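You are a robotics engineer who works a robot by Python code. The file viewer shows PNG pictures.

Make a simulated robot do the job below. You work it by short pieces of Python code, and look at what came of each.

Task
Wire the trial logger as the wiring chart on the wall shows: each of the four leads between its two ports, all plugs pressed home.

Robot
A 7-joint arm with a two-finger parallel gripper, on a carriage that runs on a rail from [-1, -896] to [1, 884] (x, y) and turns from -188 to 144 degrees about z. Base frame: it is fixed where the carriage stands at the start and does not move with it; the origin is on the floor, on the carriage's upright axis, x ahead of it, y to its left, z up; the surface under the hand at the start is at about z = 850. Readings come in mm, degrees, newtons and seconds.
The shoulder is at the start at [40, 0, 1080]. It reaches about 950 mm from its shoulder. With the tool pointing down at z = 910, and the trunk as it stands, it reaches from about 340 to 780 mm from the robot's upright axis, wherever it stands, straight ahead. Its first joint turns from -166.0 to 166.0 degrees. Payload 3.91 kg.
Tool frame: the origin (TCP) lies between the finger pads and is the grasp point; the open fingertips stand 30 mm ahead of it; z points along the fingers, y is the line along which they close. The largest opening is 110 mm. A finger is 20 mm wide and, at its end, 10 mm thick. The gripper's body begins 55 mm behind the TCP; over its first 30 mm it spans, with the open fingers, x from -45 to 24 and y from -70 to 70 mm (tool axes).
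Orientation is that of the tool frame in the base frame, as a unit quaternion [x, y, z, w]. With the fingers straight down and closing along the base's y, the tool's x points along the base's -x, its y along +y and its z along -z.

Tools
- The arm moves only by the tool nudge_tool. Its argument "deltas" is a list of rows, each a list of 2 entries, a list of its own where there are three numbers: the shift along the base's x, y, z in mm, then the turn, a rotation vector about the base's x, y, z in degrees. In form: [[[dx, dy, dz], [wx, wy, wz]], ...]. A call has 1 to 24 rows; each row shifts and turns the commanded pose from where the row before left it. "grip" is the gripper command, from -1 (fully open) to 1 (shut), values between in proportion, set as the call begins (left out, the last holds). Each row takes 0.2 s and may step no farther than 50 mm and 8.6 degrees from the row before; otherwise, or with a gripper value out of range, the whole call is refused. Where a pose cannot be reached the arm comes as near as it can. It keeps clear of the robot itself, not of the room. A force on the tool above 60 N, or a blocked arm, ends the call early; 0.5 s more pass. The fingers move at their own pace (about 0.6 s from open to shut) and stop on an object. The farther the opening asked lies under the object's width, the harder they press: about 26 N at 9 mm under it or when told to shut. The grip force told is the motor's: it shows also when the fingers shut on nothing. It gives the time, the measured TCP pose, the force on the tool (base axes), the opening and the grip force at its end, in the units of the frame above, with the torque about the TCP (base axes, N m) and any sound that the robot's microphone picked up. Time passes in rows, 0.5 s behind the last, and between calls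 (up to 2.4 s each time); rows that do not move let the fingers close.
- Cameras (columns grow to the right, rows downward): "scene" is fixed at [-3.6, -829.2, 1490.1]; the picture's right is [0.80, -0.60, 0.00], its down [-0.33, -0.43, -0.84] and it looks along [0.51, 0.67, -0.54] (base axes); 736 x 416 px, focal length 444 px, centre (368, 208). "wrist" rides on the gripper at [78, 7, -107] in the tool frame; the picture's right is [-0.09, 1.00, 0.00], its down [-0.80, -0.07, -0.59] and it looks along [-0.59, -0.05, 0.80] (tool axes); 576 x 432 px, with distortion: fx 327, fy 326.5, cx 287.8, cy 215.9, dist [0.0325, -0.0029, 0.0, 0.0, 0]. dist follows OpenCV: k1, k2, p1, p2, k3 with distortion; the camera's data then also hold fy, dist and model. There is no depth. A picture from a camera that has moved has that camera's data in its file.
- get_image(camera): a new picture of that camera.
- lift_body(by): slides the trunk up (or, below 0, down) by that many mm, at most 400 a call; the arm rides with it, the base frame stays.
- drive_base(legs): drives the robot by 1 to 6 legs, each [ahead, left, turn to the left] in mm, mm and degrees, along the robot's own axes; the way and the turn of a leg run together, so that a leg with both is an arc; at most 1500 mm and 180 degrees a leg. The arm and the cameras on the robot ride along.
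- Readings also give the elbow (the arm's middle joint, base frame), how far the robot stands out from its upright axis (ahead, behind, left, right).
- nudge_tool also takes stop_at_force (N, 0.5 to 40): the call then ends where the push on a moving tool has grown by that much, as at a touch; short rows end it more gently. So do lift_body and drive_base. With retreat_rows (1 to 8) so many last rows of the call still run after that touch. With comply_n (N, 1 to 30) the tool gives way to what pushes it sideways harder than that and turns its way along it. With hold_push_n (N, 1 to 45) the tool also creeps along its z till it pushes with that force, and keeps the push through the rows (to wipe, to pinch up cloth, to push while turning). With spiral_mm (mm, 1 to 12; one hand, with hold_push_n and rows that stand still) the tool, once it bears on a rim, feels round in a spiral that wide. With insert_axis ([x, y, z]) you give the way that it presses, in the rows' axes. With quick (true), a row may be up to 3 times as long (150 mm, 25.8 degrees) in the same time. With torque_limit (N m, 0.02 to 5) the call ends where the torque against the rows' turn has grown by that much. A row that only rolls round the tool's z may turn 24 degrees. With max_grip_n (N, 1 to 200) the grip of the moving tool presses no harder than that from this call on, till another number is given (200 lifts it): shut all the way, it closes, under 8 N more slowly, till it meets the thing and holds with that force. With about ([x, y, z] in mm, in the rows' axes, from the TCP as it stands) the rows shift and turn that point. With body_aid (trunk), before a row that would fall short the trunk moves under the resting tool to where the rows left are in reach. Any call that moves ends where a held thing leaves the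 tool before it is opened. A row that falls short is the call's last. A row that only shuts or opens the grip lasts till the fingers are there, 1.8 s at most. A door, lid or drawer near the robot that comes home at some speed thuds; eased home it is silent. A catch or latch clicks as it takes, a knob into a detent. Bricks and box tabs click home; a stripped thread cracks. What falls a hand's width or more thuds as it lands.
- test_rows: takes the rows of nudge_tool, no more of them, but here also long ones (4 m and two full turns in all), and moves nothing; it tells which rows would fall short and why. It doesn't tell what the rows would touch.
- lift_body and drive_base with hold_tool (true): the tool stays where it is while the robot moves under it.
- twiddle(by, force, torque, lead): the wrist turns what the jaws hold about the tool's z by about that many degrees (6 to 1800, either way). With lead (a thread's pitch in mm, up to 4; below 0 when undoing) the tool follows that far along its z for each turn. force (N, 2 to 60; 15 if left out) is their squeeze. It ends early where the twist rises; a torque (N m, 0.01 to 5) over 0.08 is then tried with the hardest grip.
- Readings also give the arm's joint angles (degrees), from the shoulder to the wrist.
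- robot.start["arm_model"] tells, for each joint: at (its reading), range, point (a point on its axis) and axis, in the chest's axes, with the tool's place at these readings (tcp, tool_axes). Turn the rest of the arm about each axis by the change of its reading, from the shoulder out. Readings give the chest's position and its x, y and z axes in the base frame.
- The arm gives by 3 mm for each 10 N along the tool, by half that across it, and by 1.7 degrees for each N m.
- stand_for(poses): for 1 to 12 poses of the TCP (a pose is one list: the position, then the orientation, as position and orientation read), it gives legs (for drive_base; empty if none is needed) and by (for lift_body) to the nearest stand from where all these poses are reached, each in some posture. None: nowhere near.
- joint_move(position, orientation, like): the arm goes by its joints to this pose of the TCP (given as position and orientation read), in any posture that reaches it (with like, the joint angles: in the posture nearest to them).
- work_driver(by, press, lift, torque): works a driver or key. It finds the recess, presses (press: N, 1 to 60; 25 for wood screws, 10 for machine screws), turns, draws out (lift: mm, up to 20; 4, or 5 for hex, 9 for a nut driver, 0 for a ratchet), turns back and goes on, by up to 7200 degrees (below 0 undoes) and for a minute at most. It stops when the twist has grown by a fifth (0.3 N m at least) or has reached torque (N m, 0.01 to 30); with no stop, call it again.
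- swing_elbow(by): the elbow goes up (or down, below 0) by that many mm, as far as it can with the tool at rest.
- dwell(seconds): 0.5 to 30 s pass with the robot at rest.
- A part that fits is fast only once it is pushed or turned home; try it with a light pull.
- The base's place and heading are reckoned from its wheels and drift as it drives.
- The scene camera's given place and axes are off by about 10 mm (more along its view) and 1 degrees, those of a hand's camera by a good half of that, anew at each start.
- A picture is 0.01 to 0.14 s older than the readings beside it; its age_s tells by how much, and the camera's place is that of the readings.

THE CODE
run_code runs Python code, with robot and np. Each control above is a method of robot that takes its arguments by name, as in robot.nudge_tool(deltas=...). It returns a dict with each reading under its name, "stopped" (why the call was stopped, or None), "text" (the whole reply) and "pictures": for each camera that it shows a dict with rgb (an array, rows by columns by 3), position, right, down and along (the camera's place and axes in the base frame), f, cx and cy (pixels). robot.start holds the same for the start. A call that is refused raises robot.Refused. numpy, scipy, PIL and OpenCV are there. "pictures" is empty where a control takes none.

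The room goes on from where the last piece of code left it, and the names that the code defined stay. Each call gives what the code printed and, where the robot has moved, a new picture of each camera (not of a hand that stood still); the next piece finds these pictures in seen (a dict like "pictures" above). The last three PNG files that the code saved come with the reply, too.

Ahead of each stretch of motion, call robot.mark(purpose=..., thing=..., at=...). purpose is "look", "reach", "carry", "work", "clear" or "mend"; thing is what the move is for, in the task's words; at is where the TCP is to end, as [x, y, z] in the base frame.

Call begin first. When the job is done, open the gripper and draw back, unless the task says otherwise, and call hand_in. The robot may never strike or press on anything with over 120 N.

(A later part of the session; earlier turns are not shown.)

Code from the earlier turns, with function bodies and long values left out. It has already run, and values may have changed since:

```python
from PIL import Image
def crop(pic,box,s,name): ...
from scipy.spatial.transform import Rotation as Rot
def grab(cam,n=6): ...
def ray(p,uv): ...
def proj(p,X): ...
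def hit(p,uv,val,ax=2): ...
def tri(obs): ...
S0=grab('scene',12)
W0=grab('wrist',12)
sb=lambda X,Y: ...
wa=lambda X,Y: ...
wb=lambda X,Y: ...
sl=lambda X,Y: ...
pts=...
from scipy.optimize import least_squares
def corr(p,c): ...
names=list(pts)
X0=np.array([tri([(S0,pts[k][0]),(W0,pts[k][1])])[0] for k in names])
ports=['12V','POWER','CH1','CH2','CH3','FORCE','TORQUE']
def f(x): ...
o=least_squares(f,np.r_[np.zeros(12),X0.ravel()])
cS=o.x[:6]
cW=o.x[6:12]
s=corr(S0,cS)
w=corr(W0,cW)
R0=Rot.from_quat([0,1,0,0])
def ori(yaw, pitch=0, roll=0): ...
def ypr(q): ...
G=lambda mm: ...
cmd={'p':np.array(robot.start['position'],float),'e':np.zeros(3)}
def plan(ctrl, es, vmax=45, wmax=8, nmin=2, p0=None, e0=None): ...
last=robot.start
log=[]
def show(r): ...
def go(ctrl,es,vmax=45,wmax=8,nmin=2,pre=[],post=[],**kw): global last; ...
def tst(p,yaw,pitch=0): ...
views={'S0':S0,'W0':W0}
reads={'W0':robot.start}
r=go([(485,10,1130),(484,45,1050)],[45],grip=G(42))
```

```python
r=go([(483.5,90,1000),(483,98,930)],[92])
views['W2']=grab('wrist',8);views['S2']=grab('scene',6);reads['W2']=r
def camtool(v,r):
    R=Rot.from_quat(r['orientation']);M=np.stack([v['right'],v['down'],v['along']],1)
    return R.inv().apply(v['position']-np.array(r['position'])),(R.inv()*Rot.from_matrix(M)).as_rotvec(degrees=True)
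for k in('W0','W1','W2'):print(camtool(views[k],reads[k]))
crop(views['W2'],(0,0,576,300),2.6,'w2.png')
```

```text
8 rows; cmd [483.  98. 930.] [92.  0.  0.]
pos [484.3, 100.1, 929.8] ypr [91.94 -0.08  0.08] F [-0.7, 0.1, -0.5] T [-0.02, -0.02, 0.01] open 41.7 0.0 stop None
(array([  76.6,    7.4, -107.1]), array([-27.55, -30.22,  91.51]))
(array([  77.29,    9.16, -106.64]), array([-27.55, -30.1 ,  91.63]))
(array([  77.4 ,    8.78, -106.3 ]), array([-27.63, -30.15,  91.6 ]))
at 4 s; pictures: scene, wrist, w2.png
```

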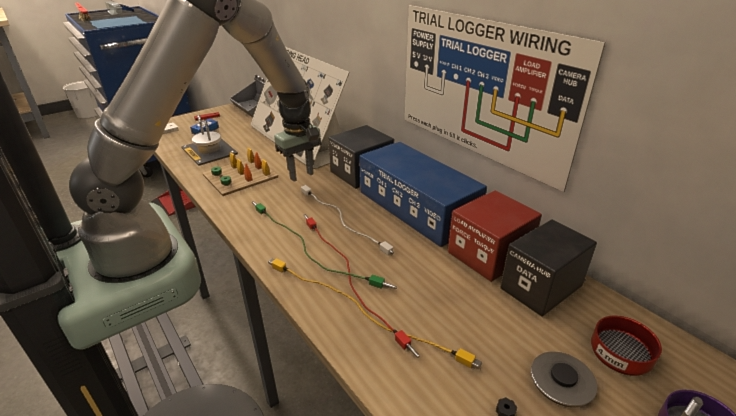

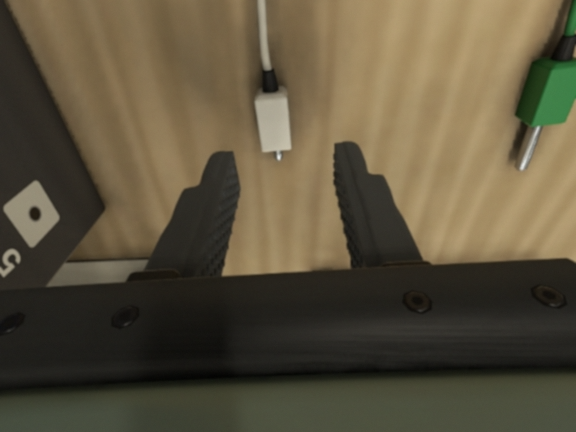

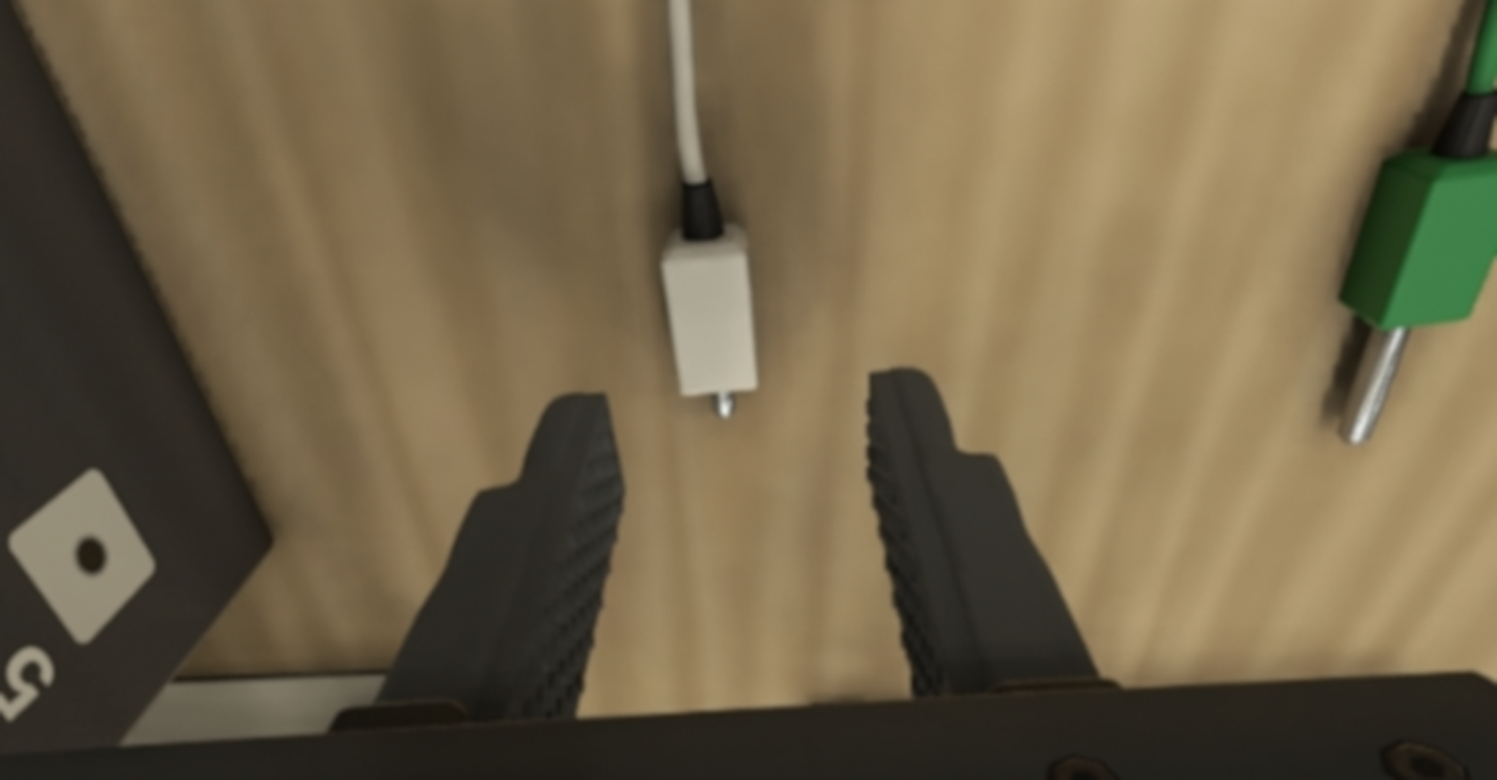

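```python
from scipy.ndimage import map_coordinates,gaussian_filter
from PIL import ImageDraw
def edge_pts(img,a,b,hw=2.0,lo=.2,hi=.8,n=9):
    a=np.array(a,float);b=np.array(b,float);t=(b-a)/np.linalg.norm(b-a);nn=np.array([-t[1],t[0]])
    ss=np.arange(-hw-1,hw+1.01,.1);out=[]
    for f_ in np.linspace(lo,hi,n):
        c=a+(b-a)*f_;P=c+ss[:,None]*nn
        pr=np.stack([map_coordinates(img[...,k].astype(float),[P[:,1]-.5,P[:,0]-.5],order=3,mode='nearest') for k in range(3)],1)
        g=np.linalg.norm(gaussian_filter(pr,(4,0),order=(1,0)),axis=1);g[:10]=0;g[-10:]=0
        i=g.argmax();out.append(c+ss[i]*nn)
    return np.array(out)
def fitline(P):
    for _ in range(2):
        c=P.mean(0);d=np.linalg.svd(P-c)[2][0];n=np.array([-d[1],d[0]]);e=np.abs((P-c)@n)
        k=e<=max(2.5*np.median(e),.15);P=P[k]
    c=P.mean(0);d=np.linalg.svd(P-c)[2][0];n=np.array([-d[1],d[0]])
    return np.r_[n,-n@c]
def sub(img,Q,m=12):
    Q=np.array(Q);x0,y0=np.maximum(np.floor(Q.min(0)-m),0).astype(int);x1,y1=np.ceil(Q.max(0)+m).astype(int)
    return img[y0:y1,x0:x1],np.array([x0,y0])
def quad(v,Q,hw=2.0,it=2):
    im,o=sub(v['rgb'],Q);Q=np.array(Q,float)-o
    for _ in range(it):
        L=[fitline(edge_pts(im,Q[i],Q[(i+1)%4],hw)) for i in range(4)]
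        Q=np.array([(lambda h:h[:2]/h[2])(np.cross(L[i-1],L[i])) for i in range(4)]);hw=min(hw,1.5)
    return Q+o
def qc(Q):
    H=np.c_[Q,np.ones(4)];h=np.cross(np.cross(H[0],H[2]),np.cross(H[1],H[3]));return h[:2]/h[2]
def overlay(v,polys,box,s,name,pts=[]):
    im=Image.fromarray(v['rgb']).crop(box);im=im.resize((int(im.width*s),int(im.height*s)),Image.BICUBIC);d=ImageDraw.Draw(im)
    for Q in polys:
        Q=(np.array(Q)-box[:2])*s;d.line([tuple(q) for q in Q]+[tuple(Q[0])],fill=(255,0,255),width=1)
    for q in pts:
        q=(np.array(q)-box[:2])*s;d.line([q[0]-5,q[1],q[0]+5,q[1]],fill=(0,255,255));d.line([q[0],q[1]-5,q[0],q[1]+5],fill=(0,255,255))
    im.save(name)
def plate(c,h=13): return np.array(c)+np.array([[0,h,h],[0,-h,h],[0,-h,-h],[0,h,-h]])  # TL,TR,BR,BL as seen from the robot
PORT={'5V':[600,123,901],'12V':[600,63,901],'POWER':[600,-28,901],'CH1':[600,-88.5,901],'CH2':[600,-149,901],'CH3':[599.5,-209.5,901],'VIDEO':[599,-270,901],'FORCE':[599,-357,901],'TORQUE':[599,-417,901],'DATA':[598,-522,901]}
PORT={k:np.array(v,float) for k,v in PORT.items()}
PQ={}
for k in['12V','POWER','CH1','CH2','CH3','FORCE','TORQUE']:
    PQ['W0',k]=quad(views['W0'],proj(corr(W0,cW),plate(PORT[k])))
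for k in PORT: PQ['S0',k]=quad(views['S0'],proj(corr(S0,cS),plate(PORT[k])),1.3)
c26=lambda L:np.array(L)/2.6
PQ['W1','POWER']=quad(views['W1'],c26([(322,414),(242,366),(274,332),(352,379)]))
PQ['W1','CH1']=quad(views['W1'],c26([(113,285),(10,223),(64,197),(156,256)]))
PQ['W1','5V']=quad(views['W1'],c26([(710,648),(655,614),(660,576),(712,607)]))
PQ['W2','5V']=quad(views['W2'],c26([(82,646),(7,545),(94,466),(157,565)]))
# plug top: rear-left, rear-right, front-right, front-left (left = +90 deg of pin direction)
BQ={}
BQ['W0','wL']=quad(W0,[wb(793,123),wb(787,205),wb(919,187),wb(928,102)],1.2)
BQ['W1','wL']=quad(views['W1'],c26([(822,263),(793,299),(858,353),(888,318)]),1.2)
BQ['W2','wL']=quad(views['W2'],c26([(747,253),(662,262),(681,396),(758,389)]),1.5)
for k in('W1','W2'): overlay(views[k],[Q for (a,b),Q in list(PQ.items())+list(BQ.items()) if a==k],(0,50,370,260),4,k+'.png')
overlay(W0,[Q for (a,b),Q in list(PQ.items())+list(BQ.items()) if a=='W0'],(0,0,460,190),3.3,'W0.png')
for k in('W0','W1','W2'):
    v=views[k];print(v['position']-Rot.from_quat(reads[k]['orientation']).apply([78,7,-107]))
```

```text
[ 488.7  -59.4 1197.2]
[ 483.37   48.12 1048.65]
[482.5  100.64 929.1 ]
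at 4 s; pictures: W1.png, W2.png, W0.png
```

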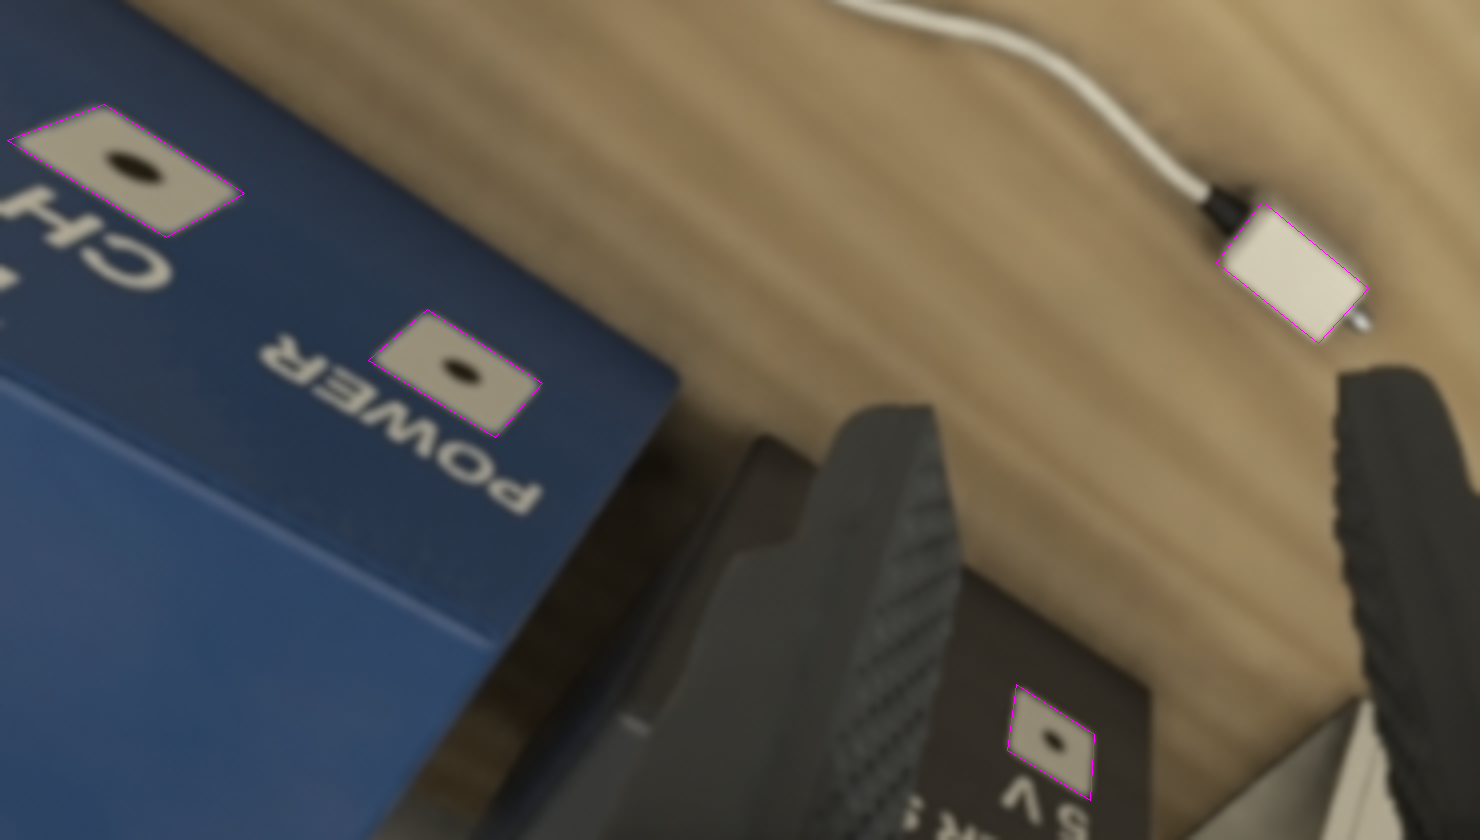

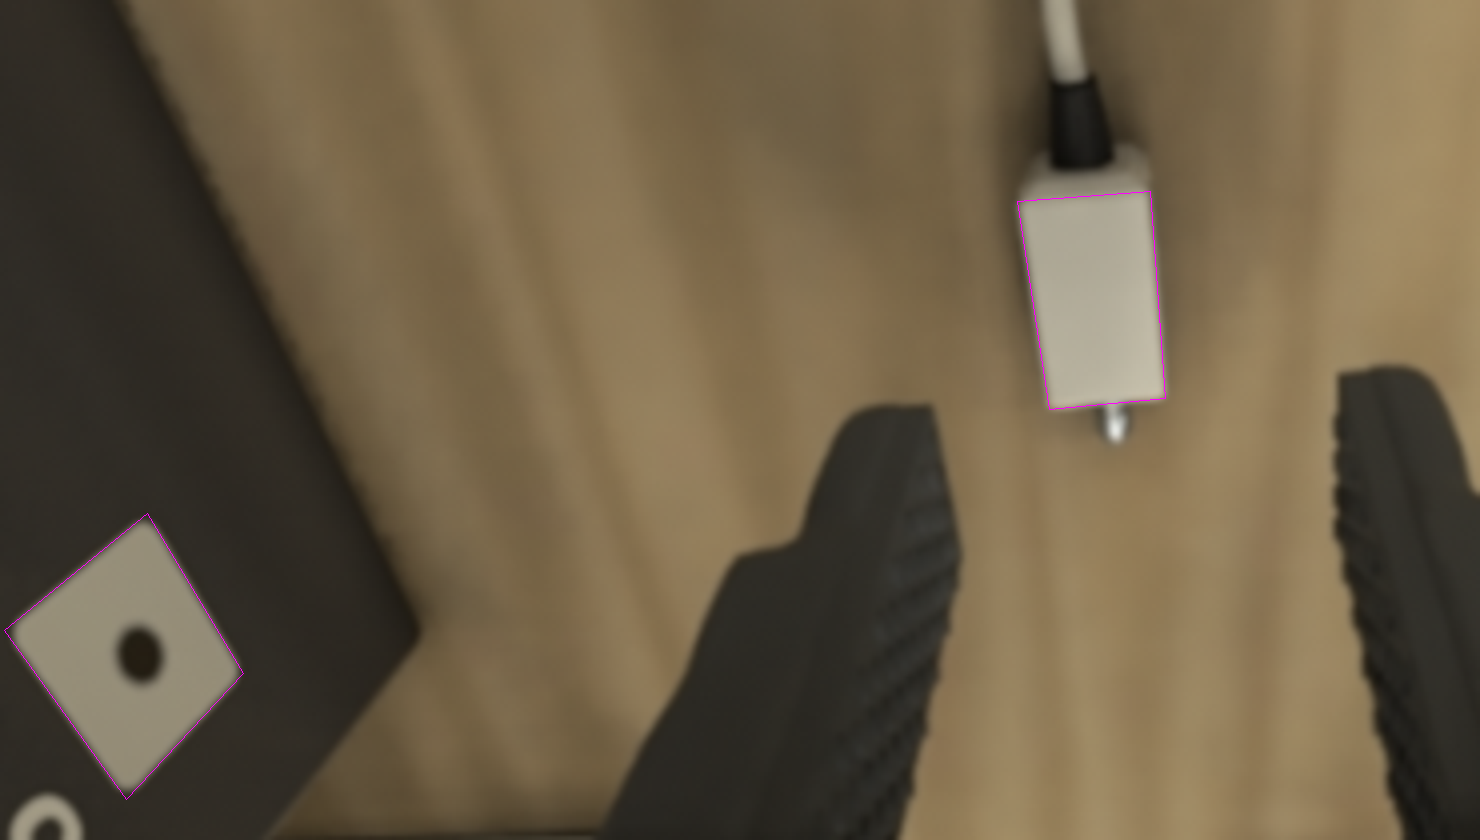

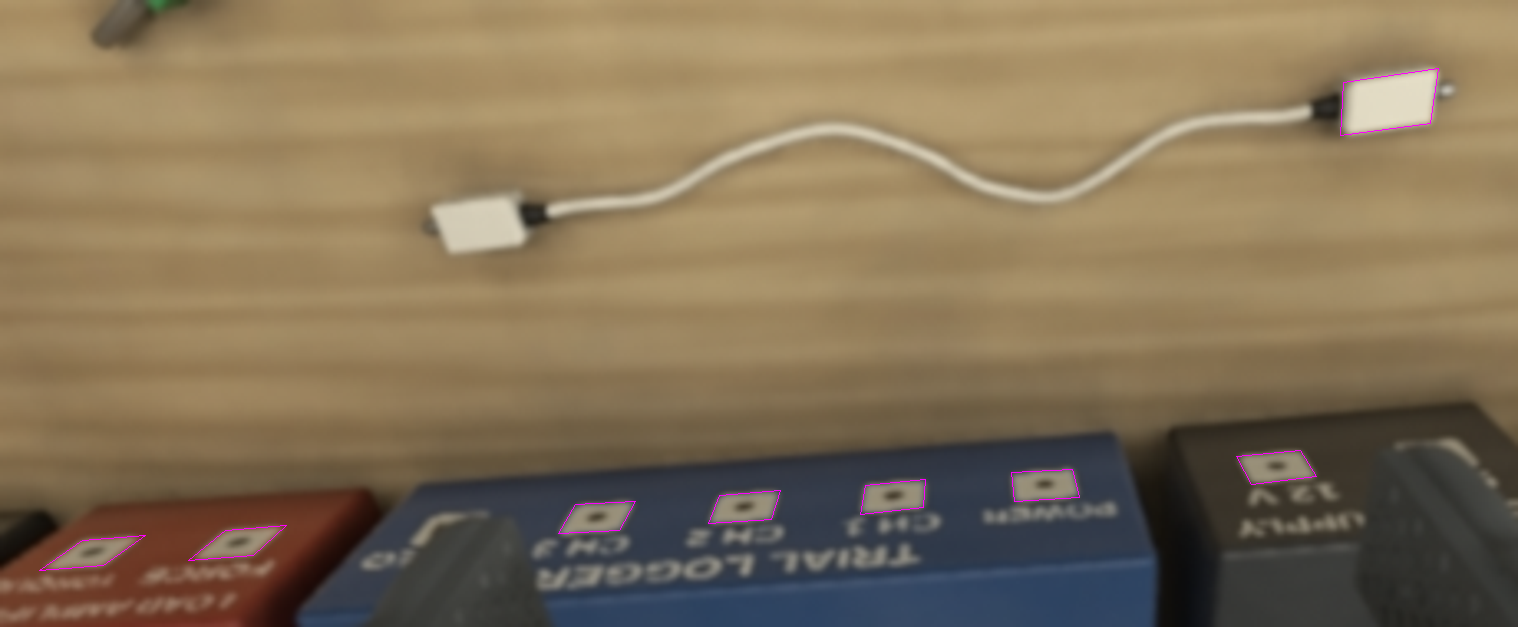

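```python
for k in('W1','W2'):
    print(reads[k]['pictures']['wrist']['position'] if reads[k]['pictures'] else None,views[k]['position'],reads[k]['position'])
print(seen['wrist']['position'])
print(robot.test_rows(deltas=[[[0,0,0],[0,0,0]]]).keys())
def lin(a): return (a/255.)**2.2*255
def quad(v,Q,hw=2.0,it=2):
    im,o=sub(v['rgb'],Q);im=lin(im);Q=np.array(Q,float)-o
    for _ in range(it):
        L=[fitline(edge_pts(im,Q[i],Q[(i+1)%4],hw)) for i in range(4)]
        Q=np.array([(lambda h:h[:2]/h[2])(np.cross(L[i-1],L[i])) for i in range(4)]);hw=min(hw,1.5)
    return Q+o
for D in(PQ,BQ):
    for (a,b) in D: D[a,b]=quad(views[a],D[a,b],1.2)
def top(b): # x,y,ztop,yaw,L,W
    c,s_=np.cos(np.radians(b[3])),np.sin(np.radians(b[3]));u=np.array([c,s_,0]);l=np.array([-s_,c,0])
    return np.array([b[:3]+i*b[4]/2*u+j*b[5]/2*l for i,j in[(-1,1),(-1,-1),(1,-1),(1,1)]])
PLUG={'wL':np.array([483,98,865,92,30,16.])}
MK=[] # extra (view,name,uv,sigma)
def shifted(v,d):
    q=dict(v);q['position']=v['position']+d[:3]
    if len(d)>3:
        R=Rot.from_rotvec(np.radians(d[3:6]))
        for k in('right','down','along'):q[k]=R.apply(v[k])
    return q
VD={};hp=13.
def bundle(sv=.5,verbose=True):
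    global cS,cW,hp
    wv=sorted({a for a,b in list(PQ)+list(BQ) if a[0]=='W'});pn=list(PORT);bn=list(PLUG)
    x0=np.r_[cS,cW,hp,np.ravel([PORT[k] for k in pn]),np.ravel([PLUG[k] for k in bn]),np.zeros(6*len(wv))]
    def un(x):
        i=13;P=dict(zip(pn,x[i:i+3*len(pn)].reshape(-1,3)));i+=3*len(pn)
        B=dict(zip(bn,x[i:i+6*len(bn)].reshape(-1,6)));i+=6*len(bn)
        return P,B,dict(zip(wv,x[i:].reshape(-1,6)))
    def f(x,det=False):
        P,B,D=un(x);C={k:corr(shifted(views[k],D[k]),x[6:12]) for k in wv};C['S0']=corr(S0,x[:6]);R=[];dd={}
        for (a,b),Q in PQ.items():
            e=proj(C[a],plate(P[b],x[12]))-Q;dd[a,b]=e.mean(0),e.std()
            R+=list(e.mean(0)/(.3 if a=='S0' else .15))
            if a!='S0':R+=list((e-e.mean(0)).ravel()/.4)
        for (a,b),Q in BQ.items():
            e=proj(C[a],top(B[b]))-Q;dd[a,b]=e.mean(0),e.std();R+=list(e.ravel()/.6)
        R+=list(x[:3]/10)+list(x[3:6]/1)+list(x[6:9]/4)+list(x[9:12]/.6)
        for k in wv:R+=list(D[k][:3]/sv)+list(D[k][3:]/.05)
        zm=np.mean([P[k][2] for k in pn]);R+=[(P[k][2]-zm)/.2 for k in pn]
        for g in(['5V','12V'],['POWER','CH1','CH2','CH3','VIDEO'],['FORCE','TORQUE']):
            if len(g)>2:
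                for a,b,c in zip(g,g[1:],g[2:]):R+=list((P[a]-2*P[b]+P[c])[:2]/.1)
            else: R+=[(P[g[0]][0]-P[g[1]][0])/1.]
            R+=[(np.linalg.norm(P[g[0]]-P[g[1]])-np.linalg.norm(P['POWER']-P['CH1']))/.2]
        return dd if det else np.array(R)
    o=least_squares(f,x0,loss='soft_l1',f_scale=2);x=o.x;P,B,D=un(x);cS,cW,hp=x[:6],x[6:12],x[12]
    PORT.update(P);PLUG.update(B);VD.update(D)
    sd=np.sqrt(np.diag(np.linalg.pinv(o.jac.T@o.jac)))
    print('cost',o.cost,'n',len(o.fun),'\ncS',cS,'\ncW',cW,'+-',sd[6:12],'hp',hp)
    for k in pn:print(k,P[k])
    for k in bn:print(k,B[k])
    if verbose:
        for k in wv:print(k,D[k])
        for k,v in f(x,True).items():print(k,v[0],round(v[1],2),end='; ')
bundle()
```

```text
None [ 423.9   -2.3 1155.9] [484.4, 46.1, 1049.0]
None [ 478.3   22.3 1036. ] [484.3, 100.1, 929.8]
[ 478.3   22.3 1036. ]
dict_keys(['stopped', 'text', 'every row is in reach', 'pictures'])
cost 30.463208561896437 n 205 
cS [ 1.17  6.62 -7.4  -0.55  0.17  0.6 ] 
cW [ 0.91  7.43  4.02 -0.08  0.03 -0.18] +- [1.08 3.16 3.99 0.17 0.19 0.2 ] hp 12.067749580250869
5V [604.18 118.97 907.78]
12V [603.98  58.95 907.81]
POWER [603.8  -31.25 907.77]
CH1 [603.54 -91.29 907.81]
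CH2 [ 603.28 -151.34  907.8 ]
CH3 [ 603.03 -211.38  907.79]
VIDEO [ 602.77 -271.42  907.8 ]
FORCE [ 602.66 -358.7   907.8 ]
TORQUE [ 602.48 -418.75  907.83]
DATA [ 601.95 -521.83  907.8 ]
wL [488.    94.7  871.84  91.99  28.63  15.91]
W0 [-0.12  0.15 -0.1   0.01  0.01  0.01]
W1 [ 0.44 -0.19  0.21 -0.   -0.02 -0.04]
W2 [-0.29  0.06 -0.1   0.    0.    0.04]
('W0', '12V') [-0.01 -0.  ] 0.26; ('W0', 'POWER') [-0.02 -0.05] 0.19; ('W0', 'CH1') [0.01 0.03] 0.22; ('W0', 'CH2') [0.02 0.04] 0.06; ('W0', 'CH3') [-0.02  0.01] 0.36; ('W0', 'FORCE') [-0.01 -0.01] 0.24; ('W0', 'TORQUE') [ 0.01 -0.01] 0.36; ('S0', '5V') [-0.02 -0.04] 0.21; ('S0', '12V') [0.12 0.06] 0.18; ('S0', 'POWER') [-0.03 -0.02] 0.16; ('S0', 'CH1') [-0.13 -0.12] 0.04; ('S0', 'CH2') [0.08 0.09] 0.22; ('S0', 'CH3') [-0.07  0.02] 0.26; ('S0', 'VIDEO') [-0.04  0.01] 0.12; ('S0', 'FORCE') [ 0.01 -0.03] 0.18; ('S0', 'TORQUE') [0.07 0.04] 0.07; ('S0', 'DATA') [0. 0.] 0.15; ('W1', 'POWER') [-0.03  0.03] 0.07; ('W1', 'CH1') [ 0.02 -0.03] 0.29; ('W1', '5V') [-0.13 -0.01] 0.12; ('W2', '5V') [0.03 0.05] 0.12; ('W0', 'wL') [ 0.11 -0.05] 0.47; ('W1', 'wL') [0.48 0.16] 0.61; ('W2', 'wL') [-0.11 -0.29] 0.63;
at 4 s; pictures: scene, wrist
```

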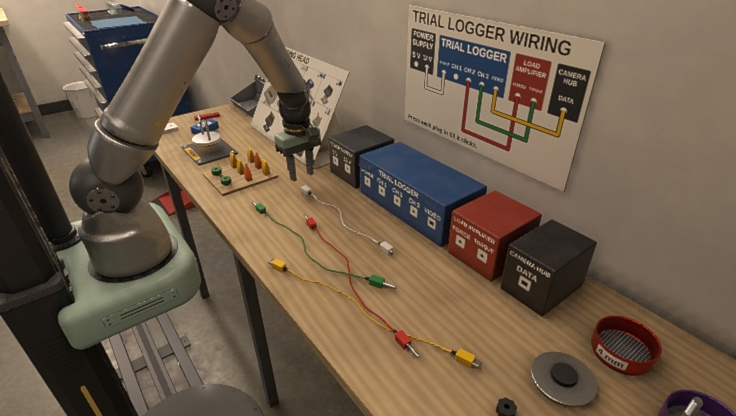

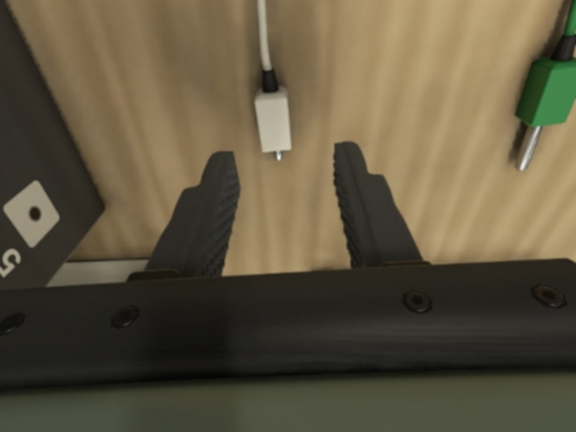

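```python
def mosaic(items,name,s):
    ims=[Image.fromarray(v['rgb']).crop(b).resize((int((b[2]-b[0])*s),int((b[3]-b[1])*s)),Image.BICUBIC) for v,b in items]
    W=sum(i.width for i in ims);M=Image.new('RGB',(W,max(i.height for i in ims)));x=0
    for i in ims:M.paste(i,(x,0));x+=i.width
    M.save(name)
mosaic([(W0,(125,145,175,205)),(W0,(400,125,450,185))],'f0.png',14)
mosaic([(views['W2'],(200,140,250,200)),(views['W2'],(320,130,370,190))],'f2.png',14)
mosaic([(S0,(302,60,358,110)),(views['S1'],(285,110,335,160)),(views['S2'],(280,145,320,195))],'fs.png',10)
w2=corr(shifted(views['W2'],VD['W2']),cW);w1=corr(shifted(views['W1'],VD['W1']),cW);w0=corr(shifted(W0,VD['W0']),cW)
print('box bottom',hit(w2,(421/4,50+633/4),604.3,0),hit(w1,(682/4,50+378/4),603.9,0),hit(w1,(1152/4,50+690/4),604.3,0))
```

```text
box bottom [604.3  150.28 859.11] [603.9    2.78 860.41] [604.3  151.51 859.12]
at 4 s; pictures: f0.png, f2.png, fs.png
```

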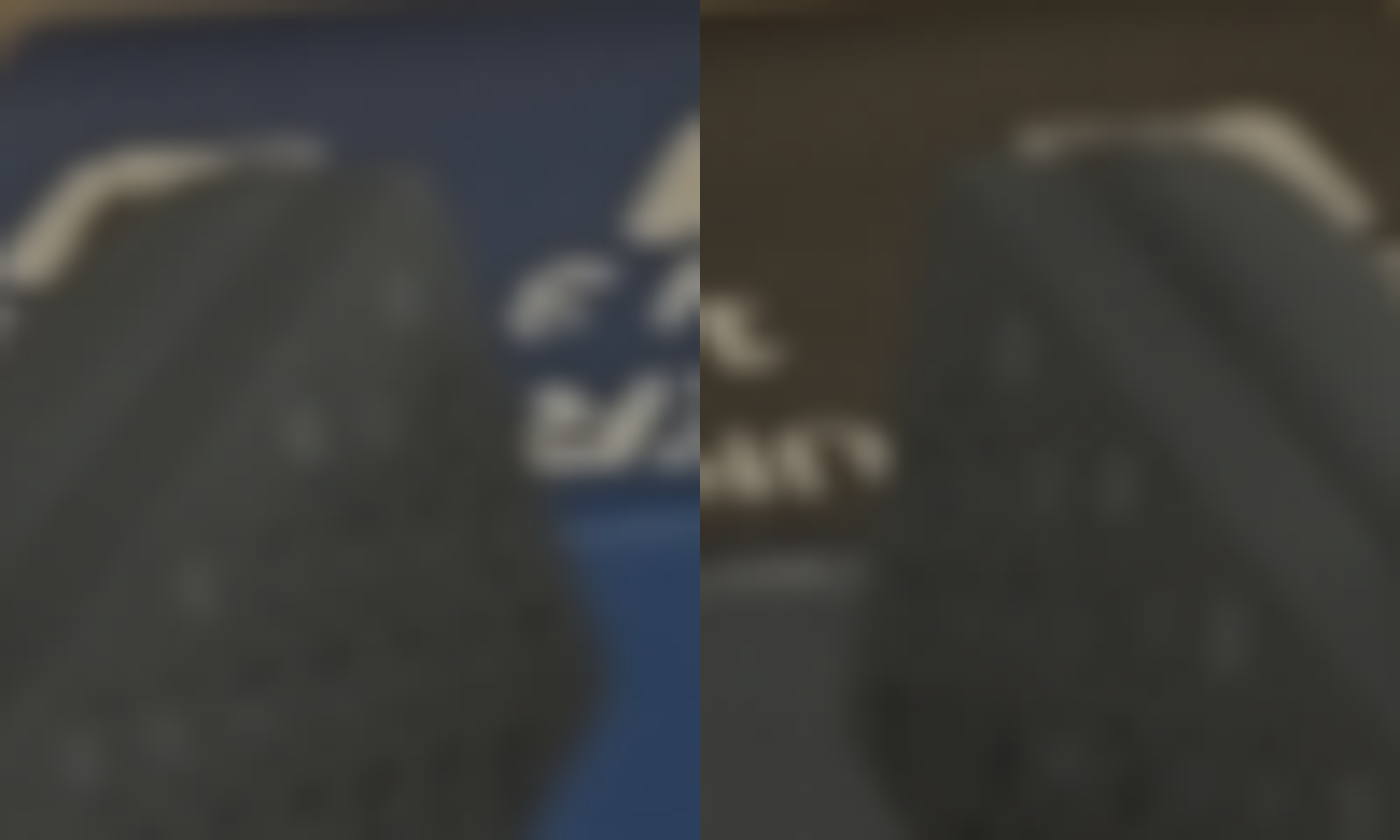

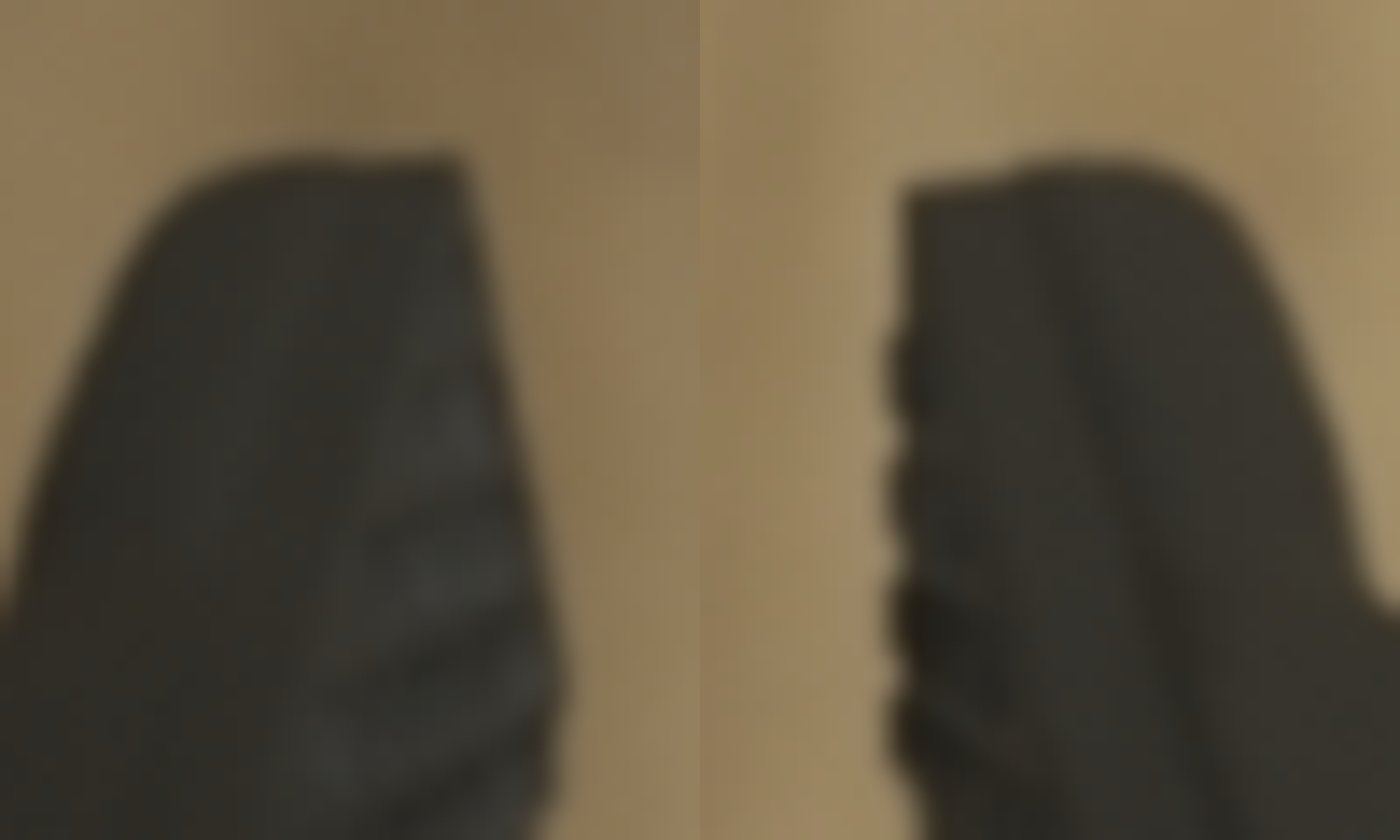

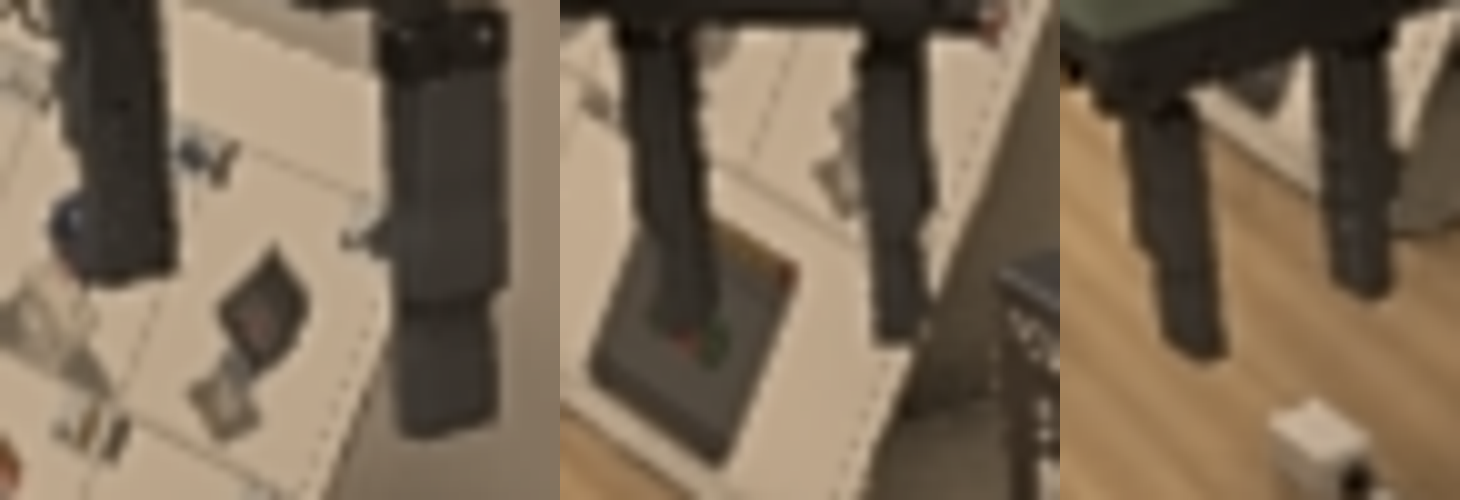

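```python
Mt=Rot.from_rotvec([-27.58,-30.16,91.58],degrees=True).as_matrix()
CT=np.array([77.6,7.8,-106.8])
def toolcam(c=None):
    q=dict(W0);q['position']=CT.copy();q['right'],q['down'],q['along']=Mt.T
    return corr(q,cW if c is None else c)
FO=[((155.7,156.8),1,-109.9),((417.5,136.1),1,109.9),((233.1,151.1),1,-41.7),((334.5,143.1),1,41.7),((168.6,192.9),-1,-109.9),((240.7,189.3),-1,-41.7)]
def ff(x):
    t=toolcam();return np.ravel([(proj(t,[x[0]+sx*x[4],x[1]+o/2+np.sign(o)*x[3],x[2]])-uv)/(.3 if sx>0 else 1) for uv,sx,o in FO])
o=least_squares(ff,[0,0,30,0,10]);print(o.x,o.fun)
s=corr(S0,cS)
def tcp_of(v):
    M=np.stack([v['right'],v['down'],v['along']],1);R=Rot.from_matrix(M@Mt.T)
    return v['position']-R.apply(CT),R
for k,off in(('W0',(302,60)),('W1',(285-56,110)),('W2',(280-106,145))):
    p,R=tcp_of(views[k]);op=reads[k]['opening']/2
    print(k,p,reads[k]['position'])
    for z in(o.x[2],):
        print([np.round((proj(s,p+R.apply([sx*10,sy*(op+t),z]))-off)*10) for sy in(1,-1) for t in(0,10) for sx in(1,-1)])
```

```text
[ 0.53  0.84 21.84  0.87  9.45] [-0.79  0.79 -0.75 -0.21  0.71 -0.05  0.73 -0.47  0.22  0.76  0.21 -0.86]
W0 [ 488.34  -60.28 1197.43] [487.3, -59.8, 1197.1]
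[array([118., 283.]), array([195., 265.]), array([ 94., 271.]), array([171., 253.]), array([405., 419.]), array([485., 397.]), array([433., 432.]), array([514., 410.])]
W1 [ 483.56   47.21 1048.76] [484.4, 46.1, 1049.0]
[array([705., 332.]), array([726., 298.]), array([665., 330.]), array([686., 296.]), array([872., 341.]), array([890., 307.]), array([912., 343.]), array([930., 309.])]
W2 [483.25 100.32 929.33] [484.3, 100.1, 929.8]
[array([1233.,  351.]), array([1194.,  322.]), array([1201.,  363.]), array([1161.,  334.]), array([1366.,  301.]), array([1325.,  274.]), array([1397.,  290.]), array([1356.,  263.])]
at 4 s; pictures: none, as the robot has not moved
```

```python
CT=np.array([77.6,7.4,-106.8])
def bundle(sv=.4,verbose=False,only=None):
    global cS,cW,hp
    wv=sorted({a for a,b in list(PQ)+list(BQ) if a[0]=='W'});pn=list(PORT);bn=list(PLUG)
    x0=np.r_[cS,cW,hp,np.ravel([PORT[k] for k in pn]),np.ravel([PLUG[k] for k in bn]),np.zeros(6*len(wv))]
    def un(x):
        i=13;P=dict(zip(pn,x[i:i+3*len(pn)].reshape(-1,3)));i+=3*len(pn)
        B=dict(zip(bn,x[i:i+6*len(bn)].reshape(-1,6)));i+=6*len(bn)
        return P,B,dict(zip(wv,x[i:].reshape(-1,6)))
    def f(x,det=False):
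        P,B,D=un(x);C={k:corr(shifted(views[k],D[k]),x[6:12]) for k in wv};C['S0']=corr(S0,x[:6]);R=[];dd={}
        for (a,b),Q in PQ.items():
            e=proj(C[a],plate(P[b],x[12]))-Q;dd[a,b]=e.mean(0),e.std()
            R+=list(e.mean(0)/(.3 if a=='S0' else .15))
            if a!='S0':R+=list((e-e.mean(0)).ravel()/.4)
        for (a,b),Q in BQ.items():
            e=proj(C[a],top(B[b]))-Q;dd[a,b]=e.mean(0),e.std();R+=list(e.ravel()/.6)
        t=toolcam(x[6:12])
        R+=list(np.ravel([(proj(t,[sx*9.5,o/2+np.sign(o)*.87,30])-uv)/(.6 if sx>0 else 1.5) for uv,sx,o in FO]))
        R+=list(x[:3]/10)+list(x[3:6]/1)+list(x[6:9]/6)+list(x[9:12]/.6)
        for k in wv:R+=list(D[k][:3]/sv)+list(D[k][3:]/.05)
        zm=np.mean([P[k][2] for k in pn]);R+=[(P[k][2]-zm)/.2 for k in pn]
        for g in(['5V','12V'],['POWER','CH1','CH2','CH3','VIDEO'],['FORCE','TORQUE']):
            if len(g)>2:
                for a,b,c in zip(g,g[1:],g[2:]):R+=list((P[a]-2*P[b]+P[c])[:2]/.1)
            else: R+=[(P[g[0]][0]-P[g[1]][0])/1.]
            R+=[(np.linalg.norm(P[g[0]]-P[g[1]])-np.linalg.norm(P['POWER']-P['CH1']))/.2]
        return dd if det else np.array(R)
    o=least_squares(f,x0,loss='soft_l1',f_scale=2);x=o.x;P,B,D=un(x);cS,cW,hp=x[:6],x[6:12],x[12]
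    PORT.update(P);PLUG.update(B);VD.update(D)
    print('cost',round(o.cost,1),'n',len(o.fun),'cW',cW,'hp',round(hp,2))
    for k in pn:
        if only is None or k in only:print(k,P[k])
    for k in bn:
        if only is None or k in only:print(k,B[k])
    for k in wv[-3:]:print(k,D[k])
    if verbose:
        for k,v in f(x,True).items():print(k,v[0],round(v[1],2),end='; ')
bundle()
def cam(k): return corr(shifted(views[k],VD.get(k,np.zeros(6))),cW)
def hand(k):
    p,R=tcp_of(shifted(views[k],VD.get(k,np.zeros(6))));return p,R
def hypr(R): return (R*R0.inv()).as_euler('ZYX',degrees=True)
p,R=hand('W2');print(p,hypr(R))
crop(views['W2'],(250,55,310,175),9,'pl.png')
```

```text
cost 31.7 n 217 cW [ 0.32  3.03 10.8  -0.07  0.12 -0.19] hp 12.08
5V [604.76 119.42 899.34]
12V [604.6   59.34 899.35]
POWER [604.45 -31.01 899.32]
CH1 [604.22 -91.1  899.36]
CH2 [ 603.99 -151.18  899.35]
CH3 [ 603.76 -211.26  899.34]
VIDEO [ 603.54 -271.33  899.35]
FORCE [ 603.49 -358.52  899.36]
TORQUE [ 603.37 -418.6   899.35]
DATA [ 602.86 -522.    899.35]
wL [488.45  95.13 863.17  92.03  28.7   15.96]
W0 [-0.09  0.28 -0.03  0.03  0.01  0.02]
W1 [ 0.32 -0.12  0.22 -0.   -0.03 -0.05]
W2 [-0.21 -0.13 -0.18 -0.01  0.01  0.03]
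[482.58 100.16 929.14] [91.96 -0.1   0.13]
at 4 s; pictures: pl.png
```

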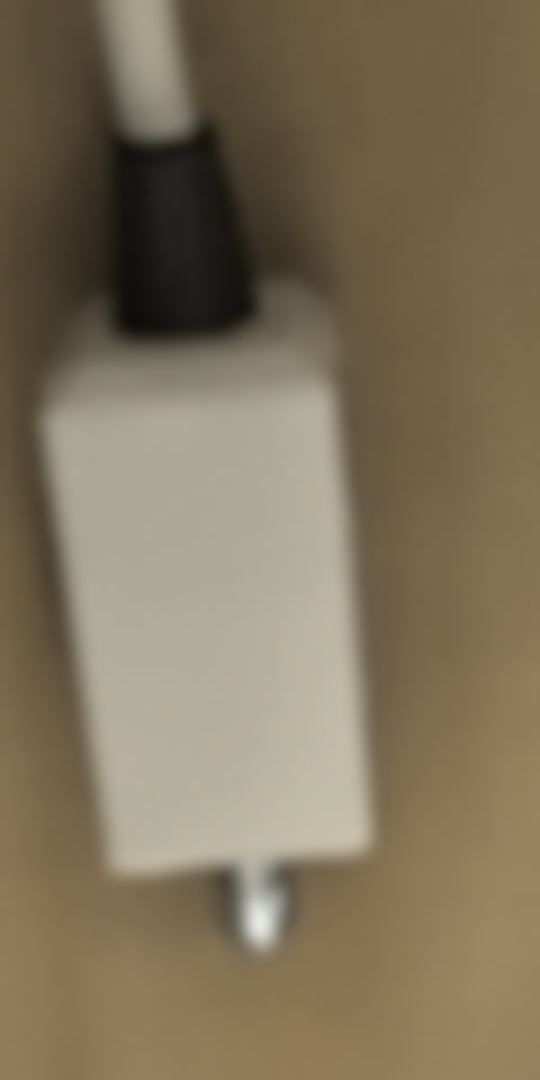

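```python
nv=[3]
def snap(n=6,scene=False):
    k='W%d'%nv[0];nv[0]+=1;views[k]=grab('wrist',n);reads[k]=last
    if scene: views['S'+k[1:]]=grab('scene',n)
    p,R=hand(k);print(k,'hand',p,hypr(R),'cmd-hand',cmd['p']-p);return k
def uvec(yaw):return np.array([np.cos(np.radians(yaw)),np.sin(np.radians(yaw)),0])
Z=[[0,0,0],[0,0,0]]
def grip(g,n=1,**kw):
    global last
    last=robot.nudge_tool(deltas=[Z]*n,grip=g,**kw);log.append(last);show(last);return last
print('rear bottom',hit(cam('W2'),(250+290/9,55+278/9),95.13-14.4,1))
b=PLUG['wL'];tgt=b[:3]-3*uvec(b[3]);tgt[2]=882
p,R=hand('W2');off=cmd['p']-p;print(off)
off=np.array([0,-1,.8])
go([tgt+off+[0,0,25],tgt+off],[92],vmax=20)
k=snap();print(tgt)
crop(views[k],(200,60,380,240),6,'g.png')
```

```text
rear bottom [483.45  80.73 842.87]
[ 0.42 -2.16  0.86]
4 rows; cmd [488.56  91.13 882.8 ] [92.  0.  0.]
pos [489.7, 90.9, 882.6] ypr [91.62 -0.08  0.08] F [0.2, -0.2, 0.2] T [-0.02, 0.02, -0.03] open 41.7 0.1 stop None
W3 hand [490.38  92.17 881.37] [91.83  0.01  0.13] cmd-hand [-1.82 -1.04  1.43]
[488.56  92.13 882.  ]
at 5 s; pictures: scene, wrist, g.png
```

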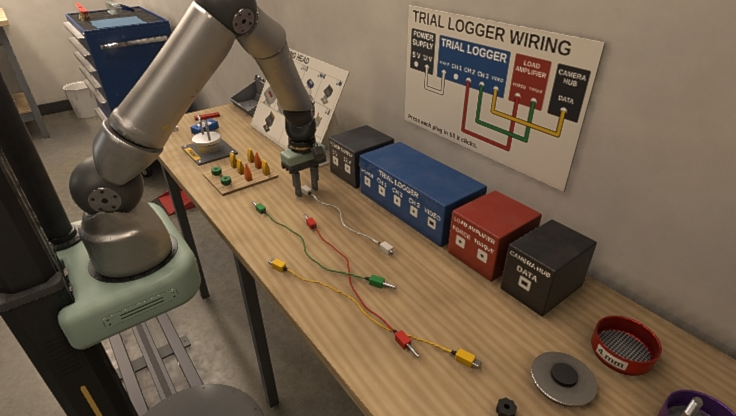

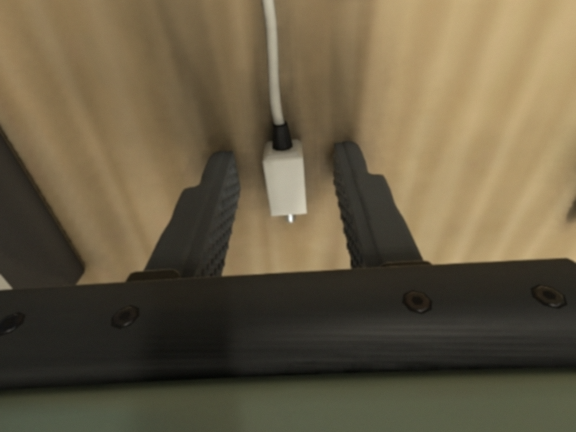

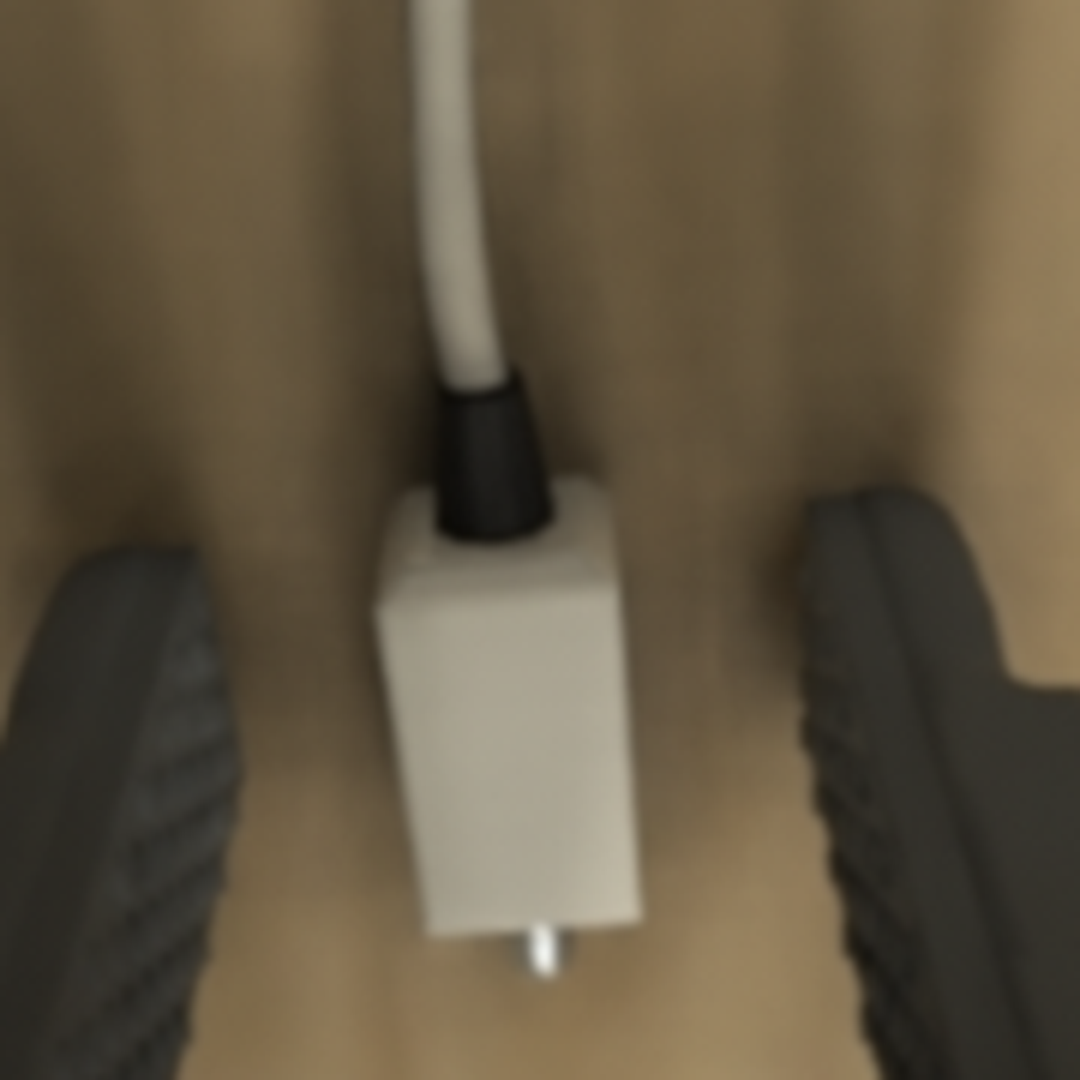

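```python
BQ[k,'wL']=quad(views[k],np.array([(617,582),(377,602),(428,936),(644,920)])/6+(200,60),1.5)
bundle(only=['wL','12V'])
grip(1)
k2=snap()
Q=quad(views[k2],BQ[k,'wL'],2.5)
overlay(views[k2],[Q],(230,100,340,240),8,'g.png')
print(Q-BQ[k,'wL'])
print('rear bottom',hit(cam(k),(200+570/6,60+474/6),PLUG['wL'][1]-PLUG['wL'][4]/2,1))
```

```text
cost 42.2 n 231 cW [ 0.37  2.7  10.69 -0.21  0.11 -0.21] hp 12.09
12V [605.27  59.7  899.38]
wL [489.14  95.65 863.01  92.04  28.24  15.93]
W1 [ 0.58 -0.05  0.23 -0.   -0.04 -0.04]
W2 [ 0.3   0.14 -0.14  0.   -0.02  0.02]
W3 [-0.99 -0.56 -0.09 -0.01  0.02  0.01]
pos [489.1, 91.2, 883.3] ypr [91.94  0.08  0.08] F [0.3, -0.2, -0.6] T [0.04, 0.0, 0.0] open 15.0 26.2 stop None
W4 hand [488.99  92.27 881.56] [92.1   0.02  0.14] cmd-hand [-0.44 -1.14  1.24]
[[-1.52 -3.  ]
 [ 1.58 -0.95]
 [-1.28 -1.03]
 [-1.48 -0.48]]
rear bottom [484.51  81.53 844.64]
at 6 s; pictures: scene, wrist, g.png
```

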